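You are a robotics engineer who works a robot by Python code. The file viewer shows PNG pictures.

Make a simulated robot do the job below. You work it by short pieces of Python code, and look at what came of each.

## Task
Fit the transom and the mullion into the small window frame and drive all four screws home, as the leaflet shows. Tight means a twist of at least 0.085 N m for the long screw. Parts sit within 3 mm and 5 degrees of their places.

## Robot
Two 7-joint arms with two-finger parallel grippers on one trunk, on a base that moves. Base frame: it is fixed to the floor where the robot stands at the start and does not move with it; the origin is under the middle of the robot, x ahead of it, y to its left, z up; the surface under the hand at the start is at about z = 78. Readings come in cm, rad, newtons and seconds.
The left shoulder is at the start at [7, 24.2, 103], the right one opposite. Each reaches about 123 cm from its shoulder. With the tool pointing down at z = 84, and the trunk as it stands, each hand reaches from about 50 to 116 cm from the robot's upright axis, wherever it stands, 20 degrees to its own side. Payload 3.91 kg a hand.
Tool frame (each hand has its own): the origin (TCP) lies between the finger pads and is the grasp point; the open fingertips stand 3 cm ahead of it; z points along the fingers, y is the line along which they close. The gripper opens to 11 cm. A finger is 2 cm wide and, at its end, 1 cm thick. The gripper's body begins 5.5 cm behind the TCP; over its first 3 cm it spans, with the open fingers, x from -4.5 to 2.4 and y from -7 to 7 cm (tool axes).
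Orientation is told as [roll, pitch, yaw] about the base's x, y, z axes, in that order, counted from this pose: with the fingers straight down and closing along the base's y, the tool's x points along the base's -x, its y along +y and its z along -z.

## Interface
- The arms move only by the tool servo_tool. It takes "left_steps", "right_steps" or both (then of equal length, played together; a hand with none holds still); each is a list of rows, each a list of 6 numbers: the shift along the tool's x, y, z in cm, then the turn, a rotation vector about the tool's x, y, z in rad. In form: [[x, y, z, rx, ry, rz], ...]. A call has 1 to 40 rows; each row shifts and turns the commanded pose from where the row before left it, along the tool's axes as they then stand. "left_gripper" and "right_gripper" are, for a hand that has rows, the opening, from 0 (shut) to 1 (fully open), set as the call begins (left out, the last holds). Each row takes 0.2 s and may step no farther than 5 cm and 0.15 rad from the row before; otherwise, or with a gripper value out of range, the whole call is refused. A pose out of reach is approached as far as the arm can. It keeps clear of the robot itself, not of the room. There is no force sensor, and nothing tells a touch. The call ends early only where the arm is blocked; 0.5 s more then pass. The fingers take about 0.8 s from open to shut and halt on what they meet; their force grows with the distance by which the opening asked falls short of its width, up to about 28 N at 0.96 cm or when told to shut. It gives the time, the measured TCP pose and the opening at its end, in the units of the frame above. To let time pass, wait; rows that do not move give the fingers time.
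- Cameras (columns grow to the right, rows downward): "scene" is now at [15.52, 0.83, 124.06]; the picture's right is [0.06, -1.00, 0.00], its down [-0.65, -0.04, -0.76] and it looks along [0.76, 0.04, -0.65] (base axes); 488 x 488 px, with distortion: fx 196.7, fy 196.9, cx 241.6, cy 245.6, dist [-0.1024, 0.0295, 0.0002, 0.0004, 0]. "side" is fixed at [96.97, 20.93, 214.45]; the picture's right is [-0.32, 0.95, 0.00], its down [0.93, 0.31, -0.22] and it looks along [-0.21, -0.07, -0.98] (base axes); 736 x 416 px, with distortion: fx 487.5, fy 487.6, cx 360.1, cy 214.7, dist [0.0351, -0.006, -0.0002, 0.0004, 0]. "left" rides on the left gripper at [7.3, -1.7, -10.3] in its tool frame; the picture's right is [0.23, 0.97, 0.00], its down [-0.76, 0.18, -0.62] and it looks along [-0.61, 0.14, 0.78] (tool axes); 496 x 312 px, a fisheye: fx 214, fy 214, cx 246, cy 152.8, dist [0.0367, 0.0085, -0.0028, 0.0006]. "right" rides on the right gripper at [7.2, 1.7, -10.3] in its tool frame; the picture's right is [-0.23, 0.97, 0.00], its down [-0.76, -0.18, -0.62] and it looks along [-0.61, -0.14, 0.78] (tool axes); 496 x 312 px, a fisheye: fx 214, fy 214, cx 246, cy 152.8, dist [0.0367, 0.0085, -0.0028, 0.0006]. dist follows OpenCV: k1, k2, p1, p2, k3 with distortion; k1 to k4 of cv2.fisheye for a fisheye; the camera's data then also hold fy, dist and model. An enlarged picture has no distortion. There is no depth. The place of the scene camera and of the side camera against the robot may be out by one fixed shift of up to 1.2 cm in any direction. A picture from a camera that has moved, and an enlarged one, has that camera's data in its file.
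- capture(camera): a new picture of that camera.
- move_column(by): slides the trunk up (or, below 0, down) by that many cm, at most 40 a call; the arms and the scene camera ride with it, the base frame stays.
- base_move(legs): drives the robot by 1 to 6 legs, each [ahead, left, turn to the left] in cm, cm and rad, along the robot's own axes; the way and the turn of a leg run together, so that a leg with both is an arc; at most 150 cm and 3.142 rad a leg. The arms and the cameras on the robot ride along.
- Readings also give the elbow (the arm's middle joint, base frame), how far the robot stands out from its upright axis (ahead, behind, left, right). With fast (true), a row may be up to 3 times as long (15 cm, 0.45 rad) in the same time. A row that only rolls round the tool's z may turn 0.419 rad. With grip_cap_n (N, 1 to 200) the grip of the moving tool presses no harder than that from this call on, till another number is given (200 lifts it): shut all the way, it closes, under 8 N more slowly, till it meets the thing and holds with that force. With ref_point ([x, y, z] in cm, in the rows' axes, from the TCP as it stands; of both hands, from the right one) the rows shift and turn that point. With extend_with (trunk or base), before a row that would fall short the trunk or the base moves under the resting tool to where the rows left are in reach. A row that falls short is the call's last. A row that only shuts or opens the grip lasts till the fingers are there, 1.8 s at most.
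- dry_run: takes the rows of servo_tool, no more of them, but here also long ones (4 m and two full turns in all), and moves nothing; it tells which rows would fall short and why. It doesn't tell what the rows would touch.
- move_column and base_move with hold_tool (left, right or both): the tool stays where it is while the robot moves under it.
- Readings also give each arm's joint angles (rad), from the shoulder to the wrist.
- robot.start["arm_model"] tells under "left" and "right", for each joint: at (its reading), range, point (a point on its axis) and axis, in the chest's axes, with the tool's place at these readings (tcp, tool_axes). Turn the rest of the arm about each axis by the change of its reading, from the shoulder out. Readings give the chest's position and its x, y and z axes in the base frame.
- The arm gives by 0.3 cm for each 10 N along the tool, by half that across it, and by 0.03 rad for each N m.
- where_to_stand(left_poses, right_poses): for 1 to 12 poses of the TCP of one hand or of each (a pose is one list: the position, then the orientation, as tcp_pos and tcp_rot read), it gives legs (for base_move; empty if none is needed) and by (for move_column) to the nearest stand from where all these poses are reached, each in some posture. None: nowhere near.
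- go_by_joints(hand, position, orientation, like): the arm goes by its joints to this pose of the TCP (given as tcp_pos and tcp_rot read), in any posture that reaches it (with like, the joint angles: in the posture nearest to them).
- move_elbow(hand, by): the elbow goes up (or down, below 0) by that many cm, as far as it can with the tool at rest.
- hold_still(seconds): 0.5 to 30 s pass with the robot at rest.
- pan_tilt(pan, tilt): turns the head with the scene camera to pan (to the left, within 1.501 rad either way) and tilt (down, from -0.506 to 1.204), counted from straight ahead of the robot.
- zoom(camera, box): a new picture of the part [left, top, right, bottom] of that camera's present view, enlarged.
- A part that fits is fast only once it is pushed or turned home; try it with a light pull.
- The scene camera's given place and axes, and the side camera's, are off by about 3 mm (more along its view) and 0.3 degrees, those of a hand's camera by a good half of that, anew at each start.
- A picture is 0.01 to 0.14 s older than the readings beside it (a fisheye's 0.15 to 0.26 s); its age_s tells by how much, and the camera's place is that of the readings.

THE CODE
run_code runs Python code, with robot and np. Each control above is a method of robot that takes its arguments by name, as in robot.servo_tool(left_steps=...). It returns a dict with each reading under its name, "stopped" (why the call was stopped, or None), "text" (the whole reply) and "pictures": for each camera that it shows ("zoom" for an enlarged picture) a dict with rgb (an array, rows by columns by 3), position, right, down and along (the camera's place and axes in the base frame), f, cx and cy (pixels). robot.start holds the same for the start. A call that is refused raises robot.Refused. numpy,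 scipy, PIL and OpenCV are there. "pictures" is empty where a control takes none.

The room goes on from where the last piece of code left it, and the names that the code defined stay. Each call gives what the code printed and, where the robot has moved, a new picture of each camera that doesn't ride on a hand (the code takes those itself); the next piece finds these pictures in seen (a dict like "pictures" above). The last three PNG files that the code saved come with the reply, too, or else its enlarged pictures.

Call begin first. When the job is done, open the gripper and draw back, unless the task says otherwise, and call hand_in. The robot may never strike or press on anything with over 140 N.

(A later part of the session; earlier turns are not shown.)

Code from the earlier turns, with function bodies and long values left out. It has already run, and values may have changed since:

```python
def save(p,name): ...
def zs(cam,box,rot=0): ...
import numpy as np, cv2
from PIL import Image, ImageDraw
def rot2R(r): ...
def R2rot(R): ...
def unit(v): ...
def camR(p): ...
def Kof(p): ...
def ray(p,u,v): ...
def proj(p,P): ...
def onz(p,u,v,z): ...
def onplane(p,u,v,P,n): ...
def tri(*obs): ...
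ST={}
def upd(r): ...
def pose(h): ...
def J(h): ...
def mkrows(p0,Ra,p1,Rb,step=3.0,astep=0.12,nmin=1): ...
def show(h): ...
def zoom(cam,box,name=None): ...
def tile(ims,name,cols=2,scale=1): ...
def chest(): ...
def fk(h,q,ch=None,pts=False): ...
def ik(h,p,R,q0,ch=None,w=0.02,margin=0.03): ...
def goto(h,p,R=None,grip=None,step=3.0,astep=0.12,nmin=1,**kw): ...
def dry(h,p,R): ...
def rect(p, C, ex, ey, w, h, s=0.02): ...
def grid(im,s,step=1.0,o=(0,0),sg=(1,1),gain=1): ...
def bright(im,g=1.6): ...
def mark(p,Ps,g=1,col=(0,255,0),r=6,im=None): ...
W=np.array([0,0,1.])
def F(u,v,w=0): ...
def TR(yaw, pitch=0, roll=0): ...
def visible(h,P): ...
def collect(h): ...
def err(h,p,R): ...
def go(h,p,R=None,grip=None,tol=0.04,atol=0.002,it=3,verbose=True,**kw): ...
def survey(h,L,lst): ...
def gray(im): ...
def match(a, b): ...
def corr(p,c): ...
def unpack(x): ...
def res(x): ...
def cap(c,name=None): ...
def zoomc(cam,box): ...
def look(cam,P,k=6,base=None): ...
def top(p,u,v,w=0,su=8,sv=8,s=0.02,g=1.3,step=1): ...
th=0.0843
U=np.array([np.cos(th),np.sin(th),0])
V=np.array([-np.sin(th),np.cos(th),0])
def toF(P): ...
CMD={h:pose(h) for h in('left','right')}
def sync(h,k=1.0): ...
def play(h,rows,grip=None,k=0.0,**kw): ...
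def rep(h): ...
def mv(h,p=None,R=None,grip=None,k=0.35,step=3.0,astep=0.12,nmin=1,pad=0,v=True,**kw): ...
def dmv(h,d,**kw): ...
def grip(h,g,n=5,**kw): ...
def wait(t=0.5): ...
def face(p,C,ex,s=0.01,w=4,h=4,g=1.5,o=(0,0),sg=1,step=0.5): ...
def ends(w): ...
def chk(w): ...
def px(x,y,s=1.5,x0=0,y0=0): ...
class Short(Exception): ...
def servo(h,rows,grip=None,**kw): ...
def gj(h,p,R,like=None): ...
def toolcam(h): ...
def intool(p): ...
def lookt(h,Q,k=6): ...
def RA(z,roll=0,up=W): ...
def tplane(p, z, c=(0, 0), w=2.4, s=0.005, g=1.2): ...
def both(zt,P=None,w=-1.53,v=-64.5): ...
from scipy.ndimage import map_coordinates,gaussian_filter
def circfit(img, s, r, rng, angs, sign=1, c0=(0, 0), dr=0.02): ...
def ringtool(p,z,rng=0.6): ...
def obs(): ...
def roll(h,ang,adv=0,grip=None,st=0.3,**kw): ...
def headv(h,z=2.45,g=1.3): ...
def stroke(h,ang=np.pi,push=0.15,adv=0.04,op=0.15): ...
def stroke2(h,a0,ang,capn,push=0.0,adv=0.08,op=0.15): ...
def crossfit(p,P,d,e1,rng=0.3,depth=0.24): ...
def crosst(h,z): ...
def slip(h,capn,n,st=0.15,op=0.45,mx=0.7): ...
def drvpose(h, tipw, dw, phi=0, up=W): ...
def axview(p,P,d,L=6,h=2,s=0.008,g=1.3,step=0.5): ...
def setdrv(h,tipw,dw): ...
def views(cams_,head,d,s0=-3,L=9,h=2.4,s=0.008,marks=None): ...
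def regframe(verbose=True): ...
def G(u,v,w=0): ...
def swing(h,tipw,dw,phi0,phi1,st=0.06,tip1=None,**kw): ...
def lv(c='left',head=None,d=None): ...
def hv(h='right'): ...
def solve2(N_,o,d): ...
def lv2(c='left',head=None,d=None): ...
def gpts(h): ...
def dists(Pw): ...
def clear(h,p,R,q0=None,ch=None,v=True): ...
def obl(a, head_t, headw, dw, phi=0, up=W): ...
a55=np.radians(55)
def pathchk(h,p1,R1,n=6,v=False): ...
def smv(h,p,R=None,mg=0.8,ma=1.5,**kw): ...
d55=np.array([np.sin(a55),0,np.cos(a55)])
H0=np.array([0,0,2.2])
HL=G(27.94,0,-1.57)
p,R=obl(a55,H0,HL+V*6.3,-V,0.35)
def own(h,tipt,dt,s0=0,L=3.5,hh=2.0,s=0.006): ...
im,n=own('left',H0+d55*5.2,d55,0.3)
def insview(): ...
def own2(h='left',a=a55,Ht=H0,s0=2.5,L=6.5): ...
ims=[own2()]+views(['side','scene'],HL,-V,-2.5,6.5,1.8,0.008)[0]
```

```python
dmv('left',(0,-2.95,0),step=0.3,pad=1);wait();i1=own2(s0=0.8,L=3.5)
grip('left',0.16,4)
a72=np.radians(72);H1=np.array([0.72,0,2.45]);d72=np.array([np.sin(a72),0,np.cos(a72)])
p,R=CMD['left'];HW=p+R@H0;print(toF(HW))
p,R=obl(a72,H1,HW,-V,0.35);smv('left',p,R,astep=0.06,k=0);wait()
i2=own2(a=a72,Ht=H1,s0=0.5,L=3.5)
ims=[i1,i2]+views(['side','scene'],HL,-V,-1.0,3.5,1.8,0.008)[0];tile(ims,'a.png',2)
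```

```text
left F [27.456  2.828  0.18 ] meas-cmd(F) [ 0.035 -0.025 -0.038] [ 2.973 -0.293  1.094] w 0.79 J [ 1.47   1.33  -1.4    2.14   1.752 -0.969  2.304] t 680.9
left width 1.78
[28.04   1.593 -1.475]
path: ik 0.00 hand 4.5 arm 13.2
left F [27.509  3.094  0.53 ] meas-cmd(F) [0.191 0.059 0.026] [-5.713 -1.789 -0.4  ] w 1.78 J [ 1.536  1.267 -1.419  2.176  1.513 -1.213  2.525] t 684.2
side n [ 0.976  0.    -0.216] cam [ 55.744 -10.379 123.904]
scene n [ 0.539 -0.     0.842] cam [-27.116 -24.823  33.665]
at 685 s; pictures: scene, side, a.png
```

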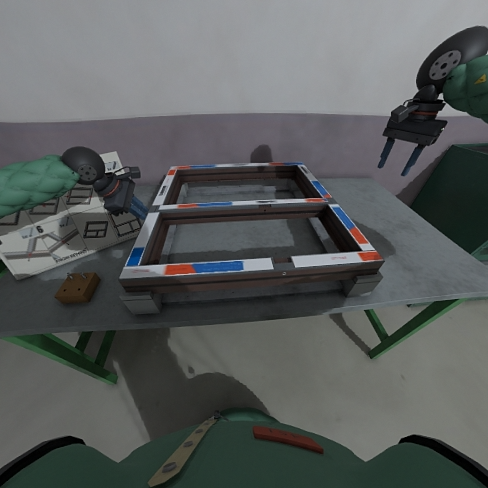

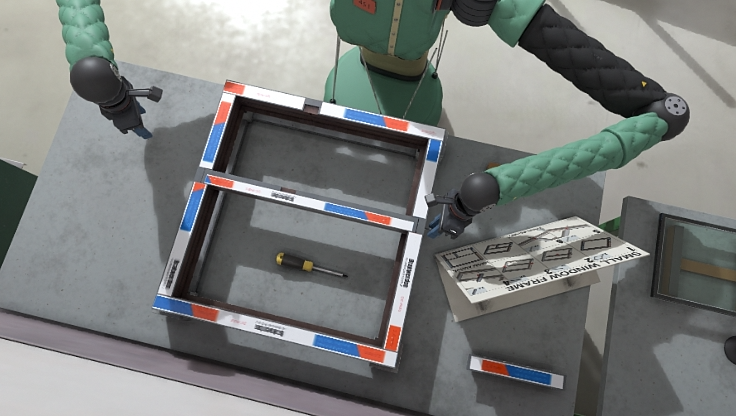

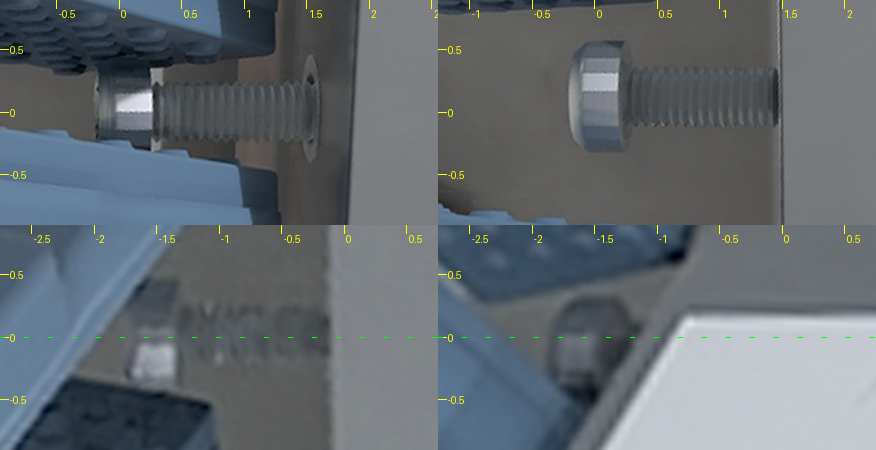

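```python
def headfind(h,a,Ht,srange=(-0.3,0.6)):
    d=np.array([np.sin(a),0,np.cos(a)]);q=intool(lookt(h,Ht+d*0.3,6));n=unit(np.cross(d,Ht-q['position']))
    if n[1]<0:n=-n
    s=0.008;im=rect(q,Ht+d*0.3,d,-n,2.6,1.8,s);f=gaussian_filter(np.log(im.astype(float)+15),(1.2,1.2,0))
    gy=np.minimum(np.linalg.norm(np.gradient(f,axis=0),axis=2),0.06);gx=np.minimum(np.linalg.norm(np.gradient(f,axis=1),axis=2),0.06)
    Hh,Ww=gy.shape;best=(-1,)
    for c in np.arange(-0.32,0.32,0.008):
        y=Hh//2-c/s;y1,y2=int(round(y-0.45/s)),int(round(y+0.45/s))
        prof=gy[y1-1:y1+2].max(0)+gy[y2-1:y2+2].max(0);cs=np.cumsum(prof)
        for m in np.arange(srange[0],srange[1],0.016):
            x=int(round(Ww//2+(m-0.3)/s));w=int(0.14/s)
            sc=(cs[x+w]-cs[x-w])/(2*w)
            if sc>best[0]:best=(sc,c,m)
    sc,c,m=best
    I=Image.fromarray(grid(im,s,0.5,(0.3,0),(1,-1),1.2));dr=ImageDraw.Draw(I);x=Ww//2+(m-0.3)/s
    for yy in(Hh//2-(c+0.52)/s,Hh//2-(c-0.52)/s): dr.line([x-17,yy,x+17,yy],fill=(0,255,0))
    return c,m,sc,n,np.array(I)
def oswing(h,a,Ht,C0,dw,phi0,phi1,C1=None,st=0.1,grip=None,**kw):
    n=max(1,int(np.ceil(abs(phi1-phi0)/st)));rows=[];p,R=CMD[h]
    if C1 is None:C1=C0
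    for i in range(1,n+1):
        p1,R1=obl(a,Ht,C0+(C1-C0)*i/n,dw,phi0+(phi1-phi0)*i/n)
        rows+=mkrows(p,R,p1,R1,4,0.14);p,R=p1,R1
    return play(h,rows,grip,**kw)
a68=np.radians(68);H1=np.array([0.7,0,2.5])
C=F(27.92,1.55,-1.5);ims=[]
p,R=obl(a68,H1,C,-V,0.35);mv('left',p,R,k=0)
ph=0.35
for ph1 in(0.9,-0.3,0.9,0.3):
    oswing('left',a68,H1,C,-V,ph,ph1);ph=ph1;wait()
    c,m,sc,n,im=headfind('left',a68,H1);C=C+0.7*c*(CMD['left'][1]@n);ims.append(im);print(ph,c,m,sc,toF(C),J('left'))
    if len(ims)<=2: clear('left',*pose('left'))
tile(ims,'a.png',4)
```

```text
left F [27.289  3.103  0.53 ] meas-cmd(F) [ 0.074 -0.033  0.099] [ 2.448 -1.231 -2.103] w 1.78 J [ 1.527  1.288 -1.424  2.173  1.557 -1.148  2.482] t 685.3
0.9 0.05600000000000033 -0.059999999999999776 0.1200000000000001 [27.892  1.55  -1.528] [ 1.389  1.401 -1.421  2.361  0.869 -0.805  2.697]
q [ 1.383  1.394 -1.428  2.343  0.874 -0.794  2.686] e0.00 hand left 2.9 arm left 9.2
-0.3 -0.11999999999999983 -0.0919999999999998 0.11670388804058035 [27.969  1.55  -1.562] [ 1.55   1.124 -1.452  1.88   2.056 -1.553  2.489]
q [ 1.542  1.109 -1.458  1.853  2.054 -1.556  2.476] e0.00 hand leaf 2.3 arm leaf 6.3
0.9 0.10400000000000037 -0.059999999999999776 0.1200000000000001 [27.918  1.55  -1.613] [ 1.379  1.4   -1.421  2.358  0.862 -0.798  2.698]
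0.3 -0.03999999999999976 -0.1879999999999999 0.10681097826686894 [27.945  1.55  -1.608] [ 1.482  1.272 -1.384  2.154  1.585 -1.178  2.478]
at 696 s; pictures: scene, side, a.png
```

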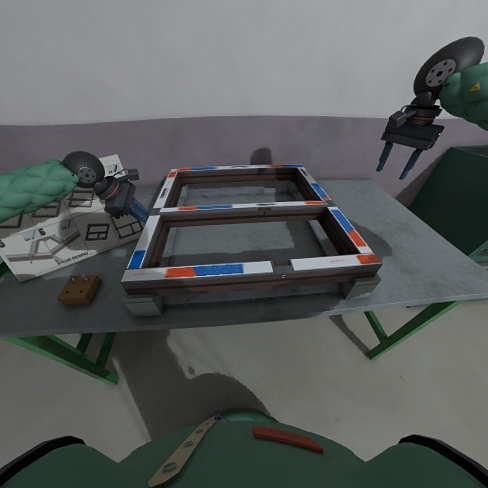

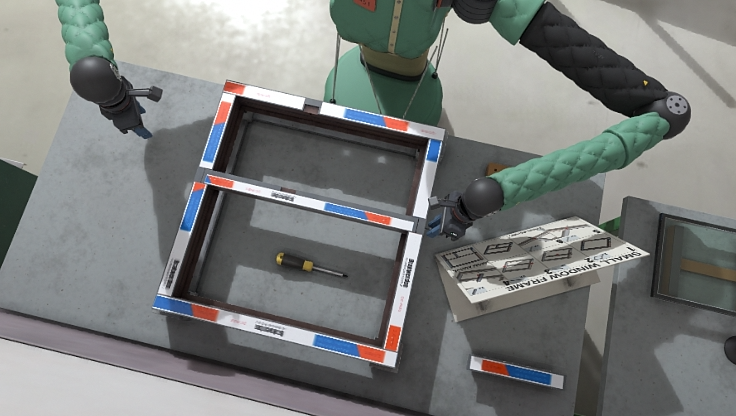

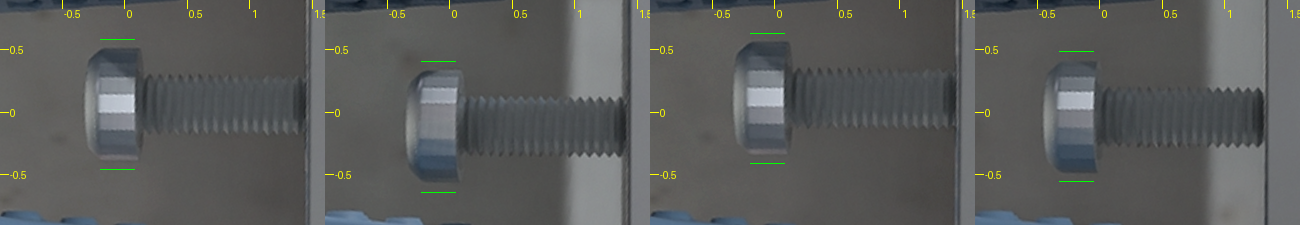

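```python
C=F(27.95,1.65,-1.6)
oswing('left',a68,H1,C,-V,0.3,0.3);grip('left',0,4)
oswing('left',a68,H1,C,-V,0.3,0.3,C-V*0.4);oswing('left',a68,H1,C-V*0.4,-V,0.3,0.3,C-V*0.75);wait();C=C-V*0.75
ims=[headfind('left',a68,H1)[4]];rep('left')
oswing('left',a68,H1,C,-V,0.3,0.95);ph=0.95
def fstroke(h,a,Ht,C,dw,p0,p1,push=0.08,op=0.16,want=0.0,vmin=None):
    # starts at p1 with the fingers shut or open; ends at p1, shut
    play(h,[[0.]*6]*2,op)
    oswing(h,a,Ht,C,dw,p1,p0,st=0.12);wait()
    c,m,sc,n,im=headfind(h,a,Ht)
    if sc>0.08:
        C=C+0.35*np.clip(c,-0.2,0.2)*(CMD[h][1]@n)+dw*np.clip(0.6*(m-want),-0.15,0.15)
    if vmin is not None:
        ex=np.dot(C-vmin,dw)
        if ex>0:C=C-dw*ex
    oswing(h,a,Ht,C,dw,p0,p0)
    play(h,[[0.]*6]*3,0)
    oswing(h,a,Ht,C+dw*push,dw,p0,p1,C+dw*(push+0.03),st=0.09)
    print('c %.2f m %.2f sc %.2f w %.2f'%(c,m,sc,ST[h+'_grip_width']),toF(C))
    return C,im
C=C+V*0.08
for i in range(3):
    C,im=fstroke('left',a68,H1,C,-V,-0.28,0.95,vmin=F(28,0.7));ims.append(im)
tile(ims,'a.png',4)
```

```text
left width 0.8
left F [27.445  2.457  0.49 ] meas-cmd(F) [ 0.102 -0.028  0.126] [-1.544 -4.502  5.524] w 0.8 J [ 1.482  1.262 -1.382  2.155  1.578 -1.182  2.492] t 699.6
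c -0.17 m -0.12 sc 0.08 w 0.76 [28.004  1.054 -1.623]
c -0.01 m -0.14 sc 0.08 w 0.77 [28.004  1.054 -1.623]
c -0.07 m -0.09 sc 0.09 w 0.77 [28.028  1.11  -1.632]
at 727 s; pictures: scene, side, a.png
```

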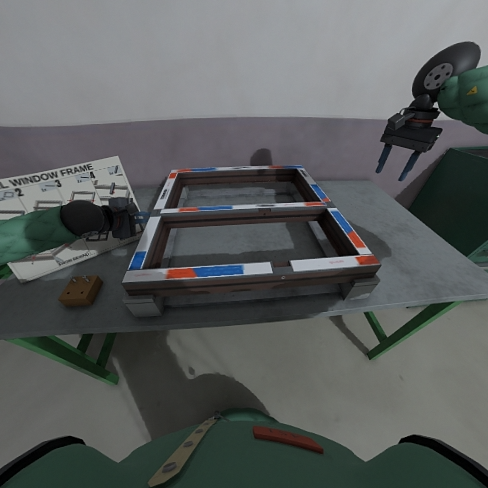

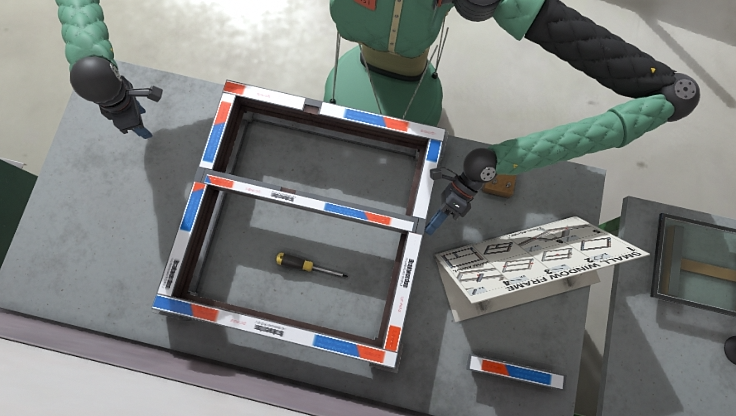

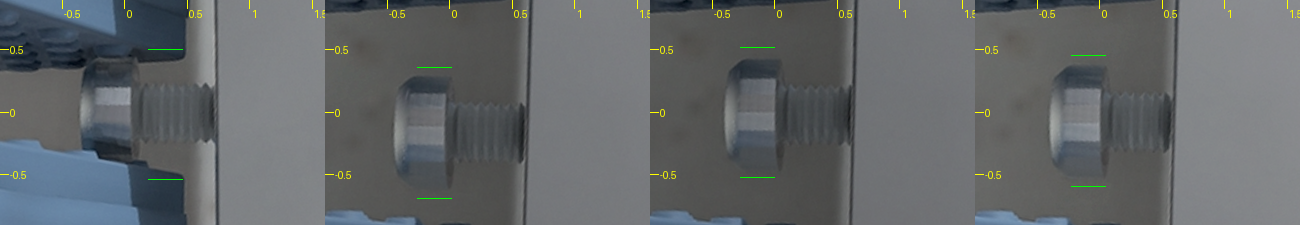

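```python
def edgefind(im,s=0.008,lo=0.25,hi=1.4):
    g=gaussian_filter(gray(im),1.0);Hh,Ww=g.shape
    gx=np.median(np.gradient(g[30:-5],axis=1),axis=0);xs=(np.arange(Ww)-Ww//2)*s+0.3
    k=np.where((xs>lo)&(xs<hi),np.abs(gx),0).argmax();return xs[k],gx[k]
print([edgefind(i) for i in ims])
def fstroke(h,a,Ht,C,dw,p0,p1,push=0.05,op=0.16,want=0.0,emin=0.52):
    play(h,[[0.]*6]*2,op)
    oswing(h,a,Ht,C,dw,p1,p0,st=0.12);wait()
    c,m,sc,n,im=headfind(h,a,Ht,(-0.3,0.45));e,es=edgefind(im)
    if sc>0.06: C=C+0.35*np.clip(c,-0.2,0.2)*(CMD[h][1]@n)
    adv=min(m-want if sc>0.06 else 0,e-emin);C=C+dw*np.clip(0.6*adv,-0.12,0.12)
    oswing(h,a,Ht,C,dw,p0,p0)
    play(h,[[0.]*6]*3,0)
    oswing(h,a,Ht,C+dw*push,dw,p0,p1,C+dw*(push+0.02),st=0.09)
    print('c %.2f m %.2f sc %.2f edge %.2f gap %.2f w %.2f'%(c,m,sc,e,e-m-0.16,ST[h+'_grip_width']),toF(C))
    return C,im
ims=[]
for i in range(10):
    C,im=fstroke('left',a68,H1,C,-V,-0.28,0.95);ims.append(im)
tile(ims,'a.png',5)
```

```text
[(np.float64(0.724), np.float32(-22.5919)), (np.float64(0.644), np.float32(9.324493)), (np.float64(0.644), np.float32(9.693537)), (np.float64(0.612), np.float32(10.254566))]
c -0.04 m -0.01 sc 0.09 edge 0.67 gap 0.52 w 0.81 [28.04   1.117 -1.638]
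c -0.10 m -0.08 sc 0.08 edge 0.56 gap 0.47 w 0.77 [28.071  1.162 -1.651]
c -0.04 m -0.11 sc 0.08 edge 0.56 gap 0.51 w 0.81 [28.084  1.227 -1.656]
c -0.13 m 0.00 sc 0.08 edge 0.56 gap 0.39 w 0.80 [28.126  1.225 -1.673]
c 0.09 m 0.05 sc 0.09 edge 0.58 gap 0.37 w 0.81 [28.097  1.194 -1.662]
c 0.05 m -0.04 sc 0.09 edge 0.46 gap 0.34 w 0.80 [28.082  1.23  -1.655]
c 0.02 m -0.04 sc 0.10 edge 0.42 gap 0.30 w 0.79 [28.074  1.29  -1.652]
c -0.06 m -0.01 sc 0.08 edge 0.44 gap 0.30 w 0.80 [28.092  1.335 -1.659]
c -0.02 m -0.01 sc 0.09 edge 0.43 gap 0.28 w 0.80 [28.1    1.39  -1.663]
c -0.09 m 0.02 sc 0.09 edge 0.42 gap 0.24 w 0.79 [28.128  1.45  -1.674]
at 815 s; pictures: scene, side, a.png
```

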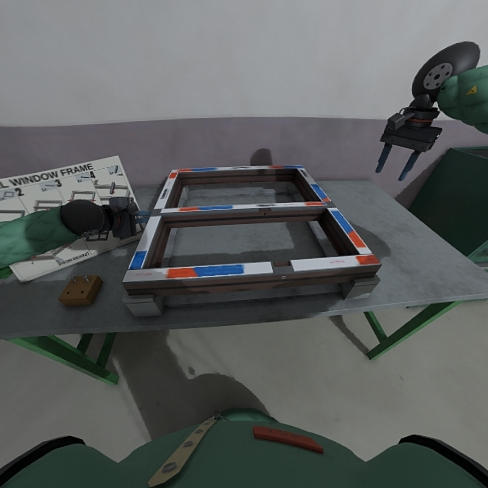

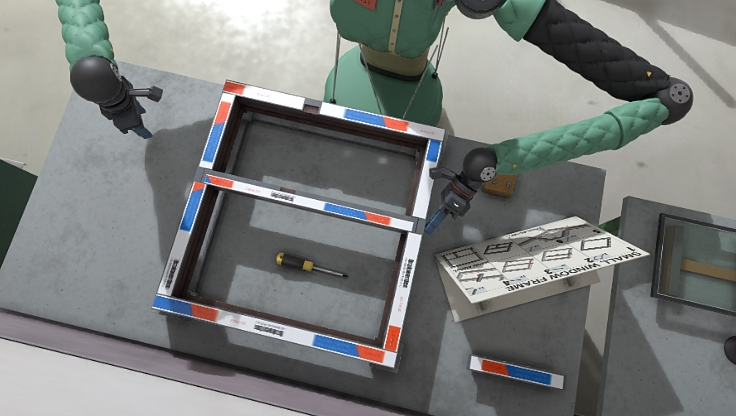

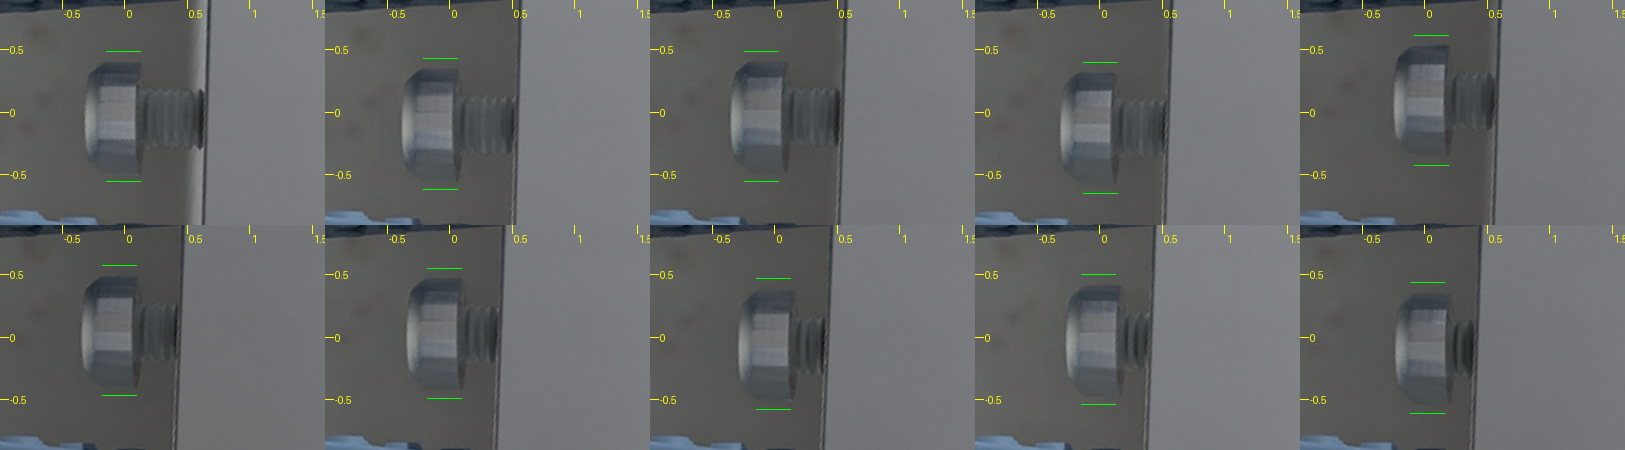

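```python
rep('left');play('left',[[0.]*6]*3,0.16);rep('left');wait();rep('left');regframe()
```

```text
left F [26.387  2.055 -0.17 ] meas-cmd(F) [-0.069 -0.911  0.309] [  4.542  -7.395 -13.353] w 0.79 J [ 1.094  1.374 -1.147  2.372  0.768 -0.815  2.697] t 815.5
left F [26.431  1.981 -0.16 ] meas-cmd(F) [-0.025 -0.985  0.319] [  2.36  -13.874 -11.85 ] w 1.8 J [ 1.093  1.372 -1.147  2.37   0.757 -0.813  2.7  ] t 816.4
left F [26.431  1.981 -0.16 ] meas-cmd(F) [-0.025 -0.985  0.319] [  2.36  -13.874 -11.85 ] w 1.8 J [ 1.093  1.372 -1.145  2.37   0.756 -0.815  2.702] t 816.9
frame shift [ 0.096 -0.035  0.   ] 10 0.038642260990006796
at 817 s; pictures: scene, side, 1557_zoom.png, 1558_zoom.png, 1559_zoom.png
```

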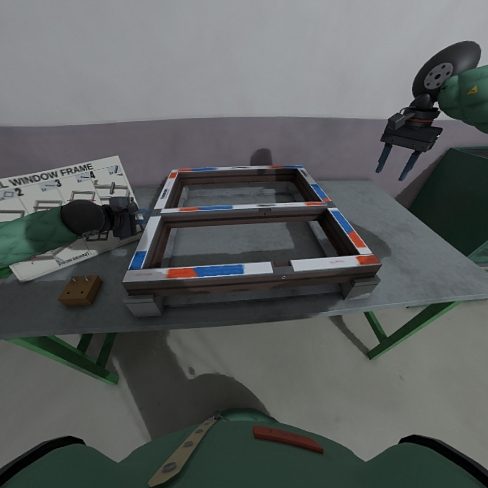

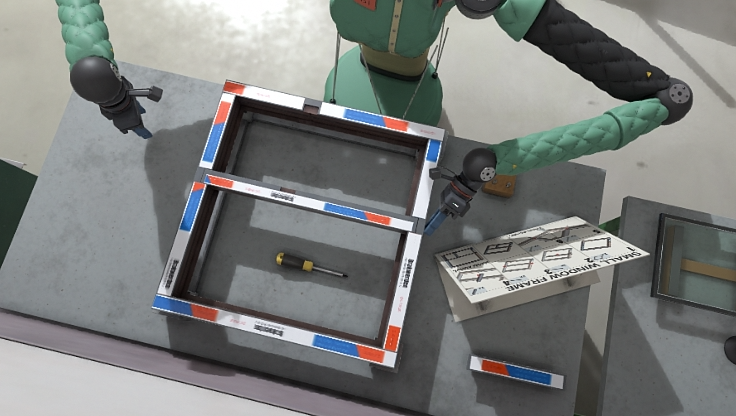

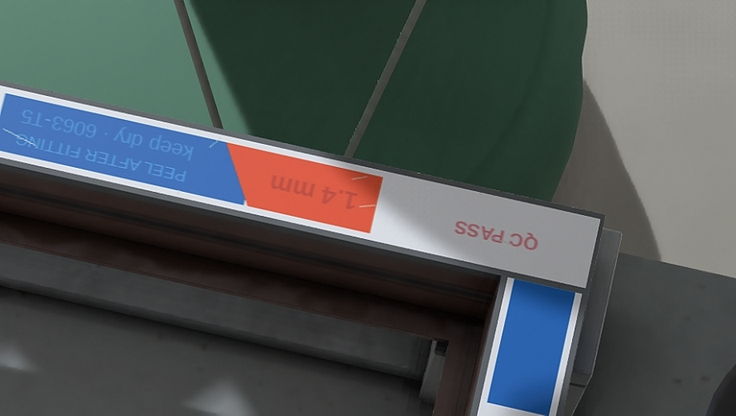

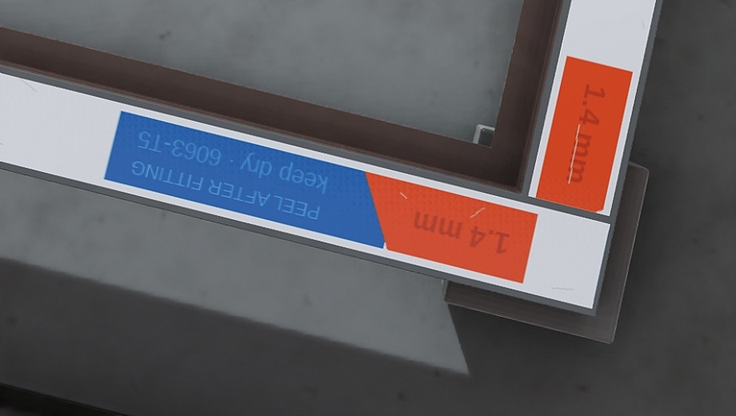

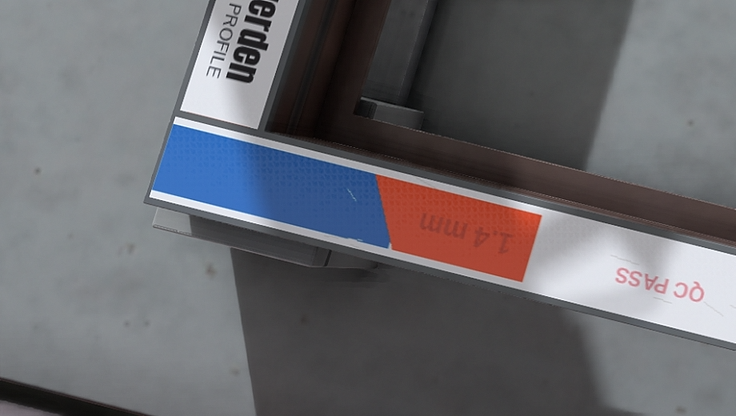

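```python
def resync(h,Ht,C,k=0.6):
    p,R=CMD[h];x0=p+R@Ht;sync(h,k);p,R=CMD[h];return C+(p+R@Ht-x0)
C=resync('left',H1,C,1.0);print(toF(C))
def fstroke(h,a,Ht,C,dw,p0,p1,push=0.03,op=0.16,want=0.0,emin=0.42):
    play(h,[[0.]*6]*2,op)
    oswing(h,a,Ht,C,dw,p1,p0,st=0.12);wait()
    C=resync(h,Ht,C)
    c,m,sc,n,im=headfind(h,a,Ht,(-0.3,0.45));e,es=edgefind(im)
    if sc>0.06: C=C+0.35*np.clip(c,-0.2,0.2)*(CMD[h][1]@n)
    adv=min(m-want if sc>0.06 else 0,e-emin);C=C+dw*np.clip(0.7*adv,-0.15,0.12)
    oswing(h,a,Ht,C,dw,p0,p0)
    play(h,[[0.]*6]*3,0)
    oswing(h,a,Ht,C+dw*push,dw,p0,p1,C+dw*(push+0.0),st=0.09)
    print('c %.2f m %.2f sc %.2f edge %.2f gap %.2f w %.2f'%(c,m,sc,e,e-m-0.16,ST[h+'_grip_width']),toF(C))
    return C,im
ims=[]
for i in range(10):
    C,im=fstroke('left',a68,H1,C,-V,-0.28,0.95);ims.append(im)
tile(ims,'a.png',5)
```

```text
[28.101  0.448 -1.336]
c -0.02 m 0.07 sc 0.08 edge 0.44 gap 0.22 w 0.79 [28.188  0.395 -1.412]
c -0.02 m 0.12 sc 0.08 edge 0.44 gap 0.17 w 0.82 [28.258  0.361 -1.39 ]
c -0.02 m 0.13 sc 0.09 edge 0.43 gap 0.14 w 0.79 [28.248  0.33  -1.336]
STOPPED stopped in row 1 (left hand): the arm was blocked; the commanded pose is now the measured one []
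left F [26.526  1.913 -0.19 ] meas-cmd(F) [0. 0. 0.] [-0. -0.  0.] w 1.77 J [ 1.082  1.365 -1.136  2.372  0.763 -0.836  2.71 ] t 843.5
Traceback (most recent call last):
  File "code82", line 18, in <module>
    C,im=fstroke('left',a68,H1,C,-V,-0.28,0.95);ims.append(im)
         ~~~~~~~^^^^^^^^^^^^^^^^^^^^^^^^^^^^^^^
  File "code82", line 5, in fstroke
    play(h,[[0.]*6]*2,op)
    ~~~~^^^^^^^^^^^^^^^^^
  File "code35", line 8, in servo
    sync(h,1);print('STOPPED',r['stopped'],[l for l in r['text'].split('\n') if 'short' in l or 'reach' in l]);rep(h);raise Short()
                                                                                                                      ^^^^^^^^^^^^^
Short
at 844 s; pictures: scene, side, 1565_zoom.png, 1573_zoom.png, 1581_zoom.png
```

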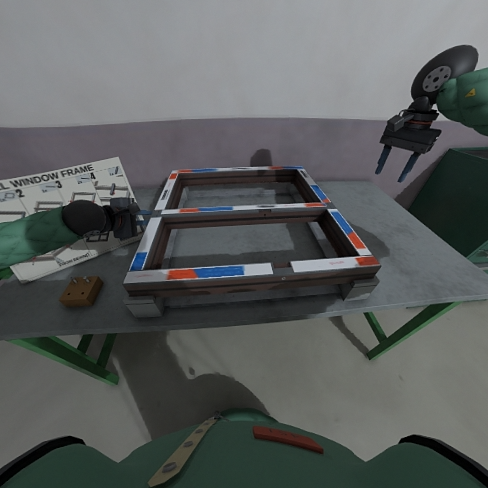

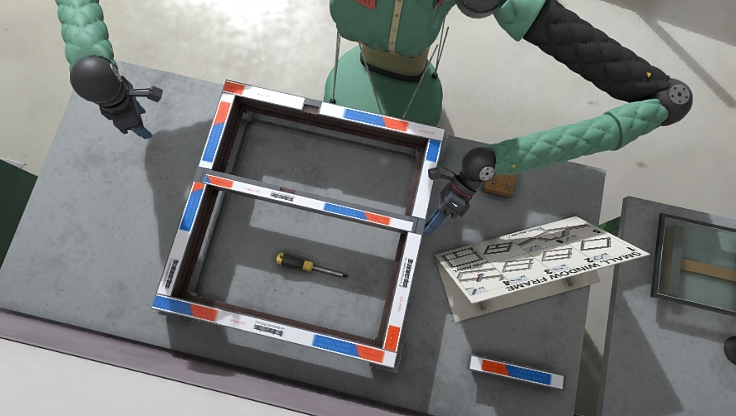

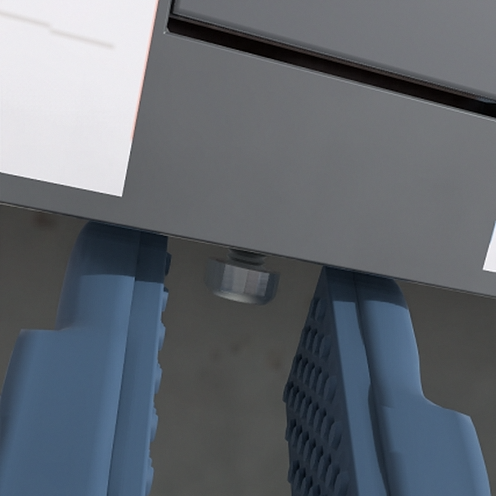

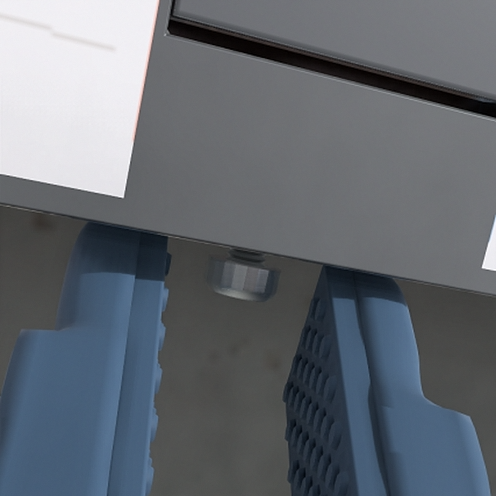

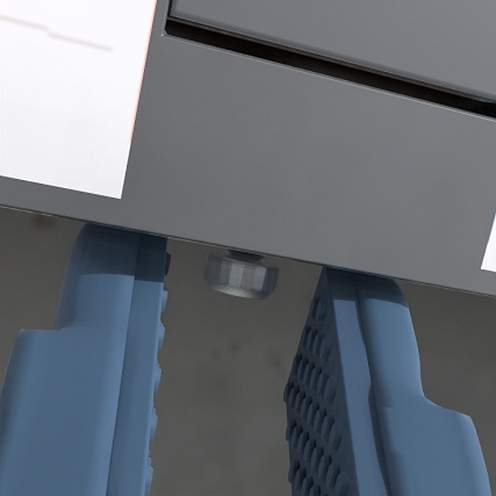

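```python
dmv('left',(0,1.5,0),step=0.5);wait();rep('left');regframe()
p,R=CMD['left'];C=p+R@H1
oswing('left',a68,H1,C,-V,0.95,0.95);wait();rep('left')
for i in range(3):
    oswing('left',a68,H1,C,-V,0.95,-0.28,st=0.12);wait();rep('left')
    oswing('left',a68,H1,C,-V,-0.28,0.95,st=0.09);wait();rep('left')
tile([cap('left')],'a.png',1)
```

```text
left F [26.39   3.399 -0.18 ] meas-cmd(F) [-0.135 -0.013  0.01 ] [ 0.646 -1.239 -1.782] w 1.77 J [ 1.075  1.396 -1.133  2.365  0.782 -0.799  2.688] t 844.4
left F [26.38  3.39 -0.19] meas-cmd(F) [-0.146 -0.022 -0.   ] [-0.305 -0.927 -2.782] w 1.77 J [ 1.075  1.395 -1.133  2.365  0.782 -0.799  2.69 ] t 844.9
frame shift [ 0.098 -0.093  0.   ] 9 0.040044755483174
left F [26.444  3.435 -0.16 ] meas-cmd(F) [-0.081  0.02   0.034] [ 0.081  1.318 -1.86 ] w 1.77 J [ 1.073  1.398 -1.133  2.365  0.784 -0.798  2.688] t 845.9
left F [28.652  3.319  0.66 ] meas-cmd(F) [-0.113 -0.096  0.074] [ 4.44  -1.131  0.329] w 1.77 J [ 1.3    1.101 -1.154  1.887  1.957 -1.642  2.525] t 849.1
left F [26.367  3.241 -0.16 ] meas-cmd(F) [-0.158 -0.174  0.034] [-3.685 -0.522 -2.203] w 1.77 J [ 1.047  1.395 -1.11   2.365  0.777 -0.794  2.686] t 852.9
left F [28.673  3.217  0.65 ] meas-cmd(F) [-0.092 -0.198  0.064] [ 2.042  2.355 -4.105] w 1.77 J [ 1.314  1.101 -1.169  1.885  1.965 -1.639  2.52 ] t 856.2
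left F [26.385  3.33  -0.04 ] meas-cmd(F) [-0.14  -0.085  0.154] [ 0.726  0.077 -5.642] w 1.77 J [ 1.056  1.393 -1.119  2.365  0.78  -0.798  2.683] t 860.0
left F [28.705  3.114  0.72 ] meas-cmd(F) [-0.06  -0.301  0.134] [ 2.452 -1.352  0.331] w 1.77 J [ 1.304  1.101 -1.162  1.887  1.96  -1.637  2.522] t 863.1
left F [26.348  3.022 -0.06 ] meas-cmd(F) [-0.176 -0.393  0.134] [-4.576 -6.39  -2.89 ] w 1.77 J [ 1.042  1.389 -1.103  2.368  0.77  -0.801  2.691] t 866.8
at 867 s; pictures: scene, side, a.png
```

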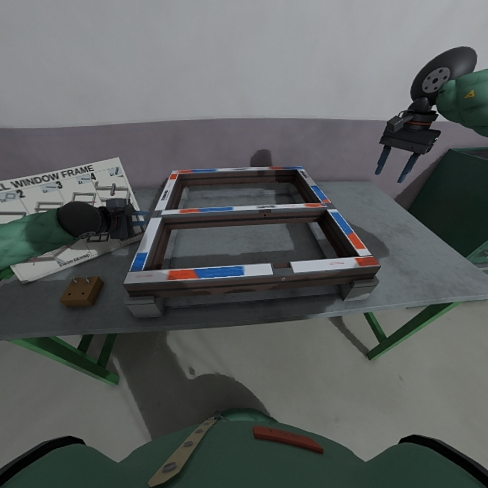

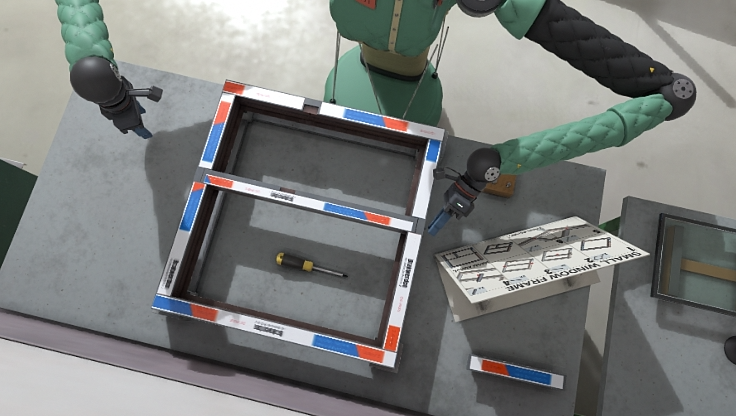

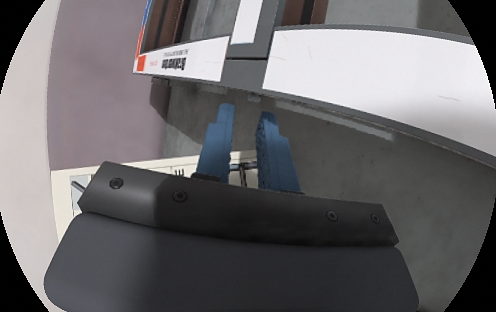

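```python
def fstroke(h,a,Ht,C,dw,p0,p1,op=0.16,want=0.0,clr=0.07,hid=0.04,back=0.2,ff=0.05):
    d=np.array([np.sin(a),0,np.cos(a)]);corner=(np.array([1,0,3])-Ht)@d
    play(h,[[0.]*6]*2,op)
    oswing(h,a,Ht,C,dw,p1,p1,C-dw*back);C=C-dw*back
    oswing(h,a,Ht,C,dw,p1,p0,st=0.12);wait()
    C=resync(h,Ht,C)
    for k in range(3):
        c,m,sc,n,im=headfind(h,a,Ht,(-0.3,0.6));e,es=edgefind(im,lo=max(0.2,corner-0.1))
        adv=min(m-want if sc>0.06 else 0,e+hid-corner-clr);c=c if sc>0.06 else 0
        if k and abs(adv)<0.05 and abs(c)<0.1: break
        if k==2: break
        C=C+0.6*np.clip(c,-0.2,0.2)*(CMD[h][1]@n)+dw*np.clip(0.8*adv,-0.2,0.3)
        oswing(h,a,Ht,C,dw,p0,p0);wait()
    play(h,[[0.]*6]*3,0)
    oswing(h,a,Ht,C,dw,p0,p1,C-dw*ff,st=0.09);C=C-dw*ff
    print('k',k,'c %.2f m %.2f sc %.2f edge %.2f gap %.2f w %.2f'%(c,m,sc,e,e+hid-m-0.16,ST[h+'_grip_width']),toF(C))
    return C,im
sync('left');H1=np.array([0.8,0,2.7])
C=F(28.05,0.5,-1.52);p,R=obl(a68,H1,C,-V,0.95);mv('left',p,R,k=0,step=0.5)
ims=[]
for i in range(8):
    C,im=fstroke('left',a68,H1,C,-V,-0.28,0.95);ims.append(im)
tile(ims,'a.png',4)
```

```text
left F [26.34  2.45 -0.21] meas-cmd(F) [0.083 0.197 0.028] [ 9.21   3.449 -3.926] w 1.77 J [ 1.098  1.377 -1.154  2.372  0.771 -0.824  2.698] t 867.7
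k 2 c 0.03 m 0.07 sc 0.09 edge 0.34 gap 0.15 w 0.79 [28.147  0.324 -1.575]
k 2 c 0.07 m 0.07 sc 0.11 edge 0.31 gap 0.12 w 0.82 [28.152  0.198 -1.622]
k 2 c 0.02 m 0.18 sc 0.10 edge 0.39 gap 0.09 w 0.81 [28.103  0.271 -1.591]
k 2 c 0.00 m 0.21 sc 0.11 edge 0.39 gap 0.06 w 0.77 [28.197  0.291 -1.64 ]
k 2 c 0.06 m 0.08 sc 0.10 edge 0.26 gap 0.06 w 0.76 [28.161  0.283 -1.543]
k 2 c -0.02 m 0.13 sc 0.09 edge 0.28 gap 0.03 w 0.78 [28.16   0.283 -1.564]
k 2 c 0.02 m 0.20 sc 0.08 edge 0.33 gap 0.02 w 0.76 [28.151  0.288 -1.568]
k 2 c 0.06 m 0.20 sc 0.08 edge 0.32 gap 0.01 w 0.76 [28.119  0.298 -1.549]
at 954 s; pictures: scene, side, a.png
```

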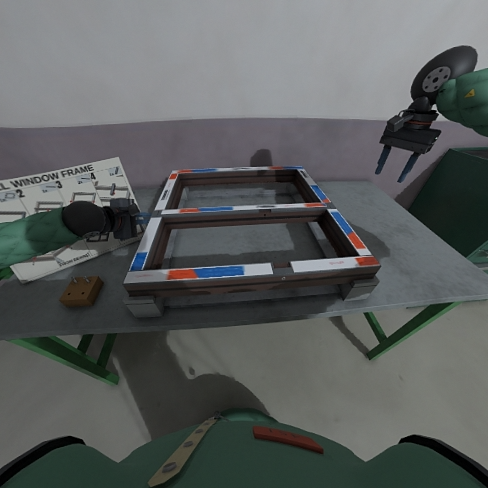

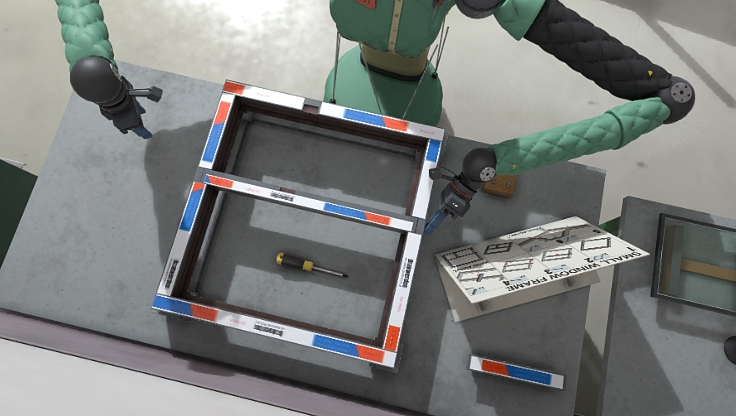

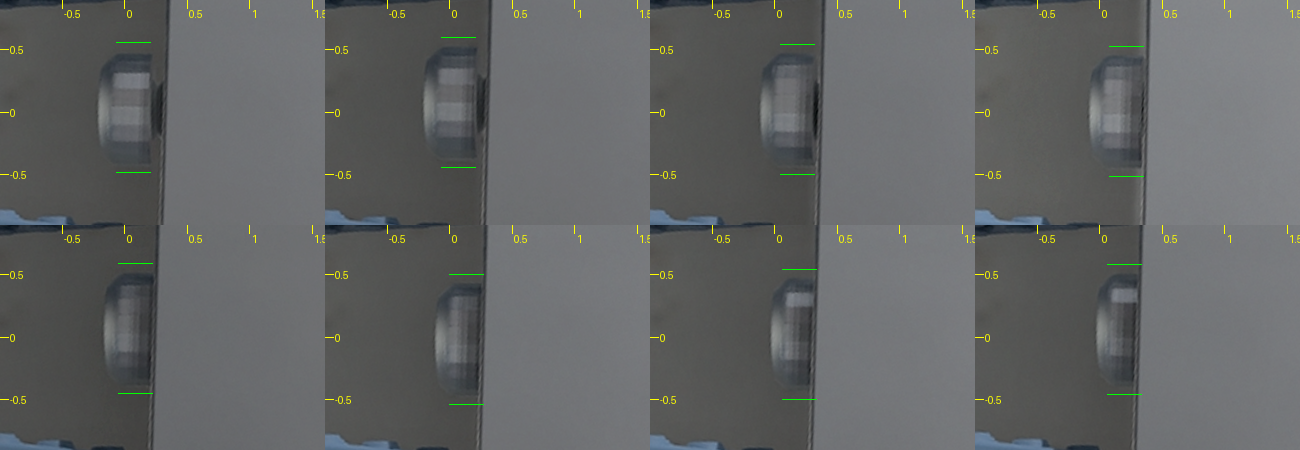

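```python
ims=[]
for i in range(2):
    C,im=fstroke('left',a68,H1,C,-V,-0.28,0.95);ims.append(im)
play('left',[[0.]*6]*3,0.2)
oswing('left',a68,H1,C,-V,0.95,0.95,C+V*2.5);sync('left')
p,R=obl(np.radians(40),[2.5,0,6],HL,-V,0.5);smv('left',p,R);wait()
regframe();HL=G(27.94,0,-1.55);HEAD=HL+V*0.41
q=look('left',HEAD,6);c,ang,sc,Q=crossfit(q,HEAD,-V,W,0.4);print(c,ang,sc,toF(Q))
tile(ims+[face(q,HEAD,-U,0.006,1.6,1.6,1.3),cv2.resize(q['rgb'][124:372,124:372],(300,300))],'a.png',4)
```

```text
k 1 c 0.09 m 0.21 sc 0.09 edge 0.36 gap 0.02 w 0.76 [28.129  0.331 -1.52 ]
k 2 c 0.06 m 0.29 sc 0.08 edge 0.43 gap 0.02 w 0.73 [28.169  0.295 -1.465]
path: ik 0.00 hand 4.0 arm 8.3
left F [27.16   6.446  0.1  ] meas-cmd(F) [ 0.132  0.183 -0.034] [-2.78   8.738 -0.695] w 2.21 J [ 1.08   1.426 -1.103  2.101  2.058 -0.745  1.834] t 977.3
frame shift [ 0.098 -0.093  0.   ] 9 0.041777553519951174
[-0.416  0.234] 7.0 0.028805248 [27.804  0.318 -1.966]
at 978 s; pictures: scene, side, a.png
```

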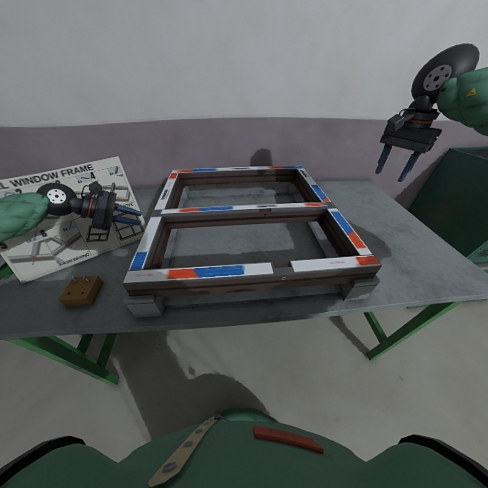

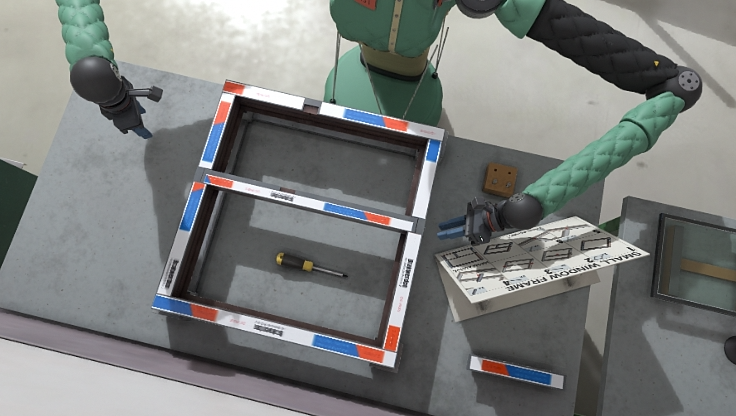

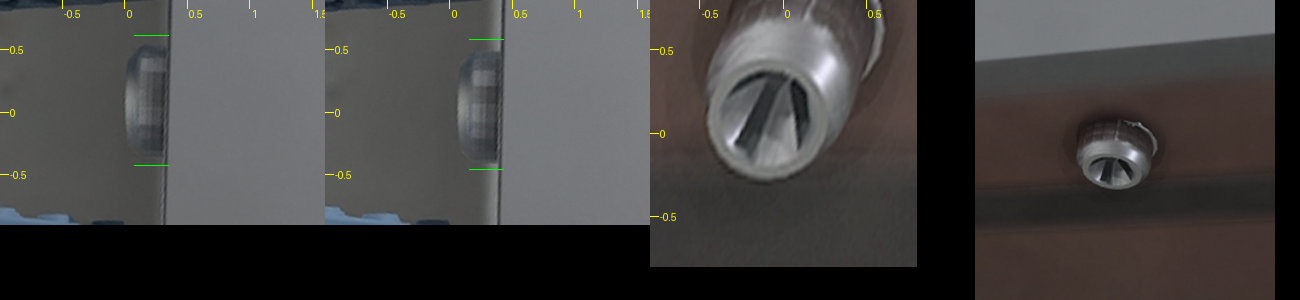

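```python
smv('left',F(22,8,14),TR(th+1.4),grip=0.5)
b=cap('side');DS=look('side',F(44,-28,-11.2),3.5,b)
smv('left',F(40,-30,13),TR(th+np.pi/2))
r=upd(robot.move_elbow(hand='left',by=8));show('left');sync('left',0.5)
smv('left',F(44,-33,0),TR(th+np.pi/2));wait()
DR=look('left',F(44,-33,-11.2),2.4)
tile([top(DS,44,-28,-11.2,7,24,0.025),top(DR,44,-28,-11.2,7,24,0.025)],'a.png',1)
```

```text
path: ik 0.00 hand 6.0 arm 11.3
left F [21.989  7.846 14.02 ] meas-cmd(F) [-0.011 -0.154  0.02 ] [ 1.972 -0.334  5.7  ] w 5.55 J [ 1.566  1.173 -1.148  2.094  1.78  -1.927  2.449] t 980.1
path: ik 0.00 hand 15.9 arm 12.9
left F [ 40.227 -30.004  13.04 ] meas-cmd(F) [ 0.227 -0.004  0.04 ] [ 2.001 -0.997  2.903] w 5.55 J [ 1.787  0.424 -1.513  1.51   1.752 -1.724  2.763] t 983.6
left [ 83.12   0.57 103.91] [-0.001 -0.002  1.658] w 5.55 J [ 1.953  0.414 -1.749  1.508  1.911 -1.571  2.721] elb [ 54.32  42.87 122.36]
path: ik 0.00 hand 8.9 arm 13.1
left F [ 43.844 -33.28   -0.09 ] meas-cmd(F) [-0.156 -0.28  -0.09 ] [-1.001  3.     0.902] w 5.55 J [ 1.822  0.344 -1.805  1.426  1.824 -1.454  2.698] t 986.3
at 987 s; pictures: scene, side, a.png
```

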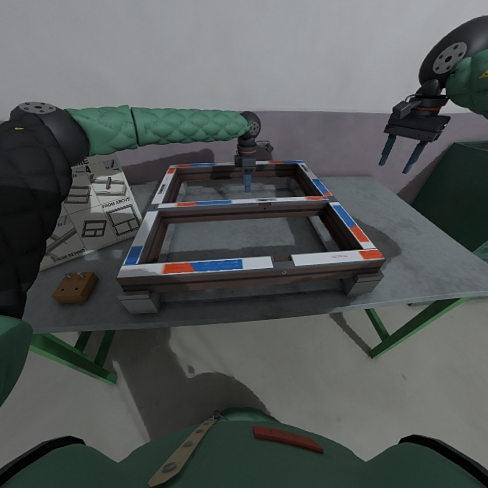

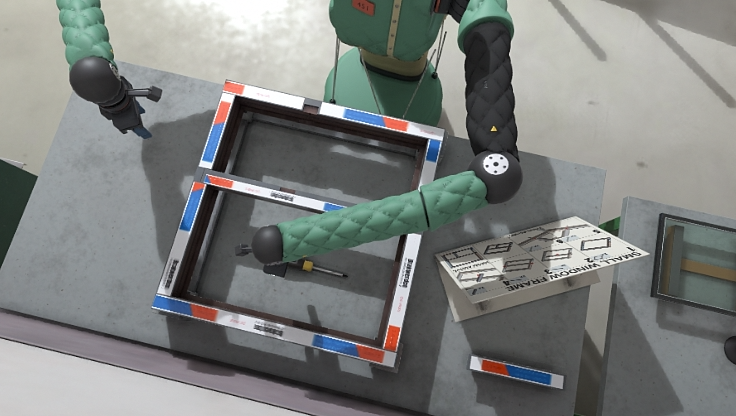

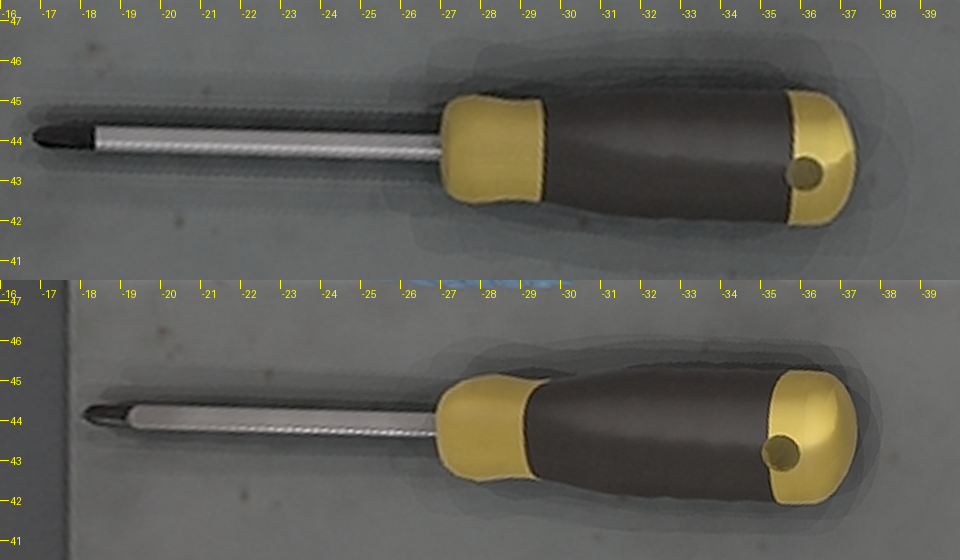

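```python
RD=TR(th+np.pi/2-0.024)
smv('left',F(43.72,-32.6,-5),RD)
smv('left',F(43.72,-32.6,-9.3),RD,k=0,step=1);wait()
grip('left',0,9,grip_cap_n=10)
setdrv('left',F(44.1,-16.85,-12.35),V+0.024*U-0.075*W)
dmv('left',(0,0,22),step=2,k=0.3)
dL=unit(-V+0.05*U-0.05*W)
q=[1.7,1.3,-1.4,2.1,1.8,-1.6,-0.6]
for phv in(-0.4,-0.2,0,0.4,0.8,1.1,1.3):
    p,R=drvpose('left',HEAD+V*0.8,dL,phv);q=clear('left',p,R,q)[0]
butt=HEAD+V*0.8-dL*np.array([[20.6],[19.8],[19]]);print(dists(butt)['leaf'])
```

```text
path: ik 0.00 hand 6.7 arm 11.1
left F [ 43.609 -32.498  -5.01 ] meas-cmd(F) [-0.111  0.102 -0.01 ] [-3.903  4.095 -0.104] w 5.55 J [ 1.777  0.356 -1.829  1.449  1.785 -1.407  2.683] t 988.3
path: ik 0.00 hand 6.6 arm 7.8
left F [ 43.744 -32.68   -9.46 ] meas-cmd(F) [ 0.024 -0.08  -0.16 ] [-3.903  4.095 -0.104] w 5.55 J [ 1.73   0.353 -1.84   1.445  1.745 -1.372  2.688] t 989.8
left width 3.32
{'tip': array([-15.755,  -0.002,   3.05 ]), 'd': array([-0.997,  0.   ,  0.075])}
left F [ 43.498 -32.629  12.65 ] meas-cmd(F) [-0.222 -0.029 -0.05 ] [ 4.9   -4.122 -1.106] w 3.32 J [ 1.932  0.342 -1.735  1.377  1.901 -1.593  2.642] t 996.6
q [ 1.624  1.184 -1.521  1.773  1.917 -1.931 -0.751] e0.00 hand leaf 0.8 arm leaf 2.7
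q [ 1.63   1.239 -1.501  1.87   1.792 -1.805 -0.761] e0.00 hand leaf 0.4 arm leaf 6.4
q [ 1.63   1.296 -1.486  1.968  1.662 -1.674 -0.757] e0.00 hand leaf 2.2 arm leaf 9.8
q [ 1.608  1.414 -1.48   2.155  1.361 -1.393 -0.705] e0.00 hand leaf 5.9 arm leaf 15.2
q [ 1.554  1.522 -1.517  2.307  0.943 -1.105 -0.551] e0.00 hand block 9.0 arm block 15.0
q [ 1.495  1.579 -1.581  2.377  0.491 -0.929 -0.314] e0.00 hand block 6.4 arm block 10.6
q [ 1.452  1.596 -1.637  2.396  0.116 -0.87  -0.089] e0.00 hand block 5.2 arm block 6.7
[3.191 3.467 3.743]
at 997 s; pictures: scene, side
```

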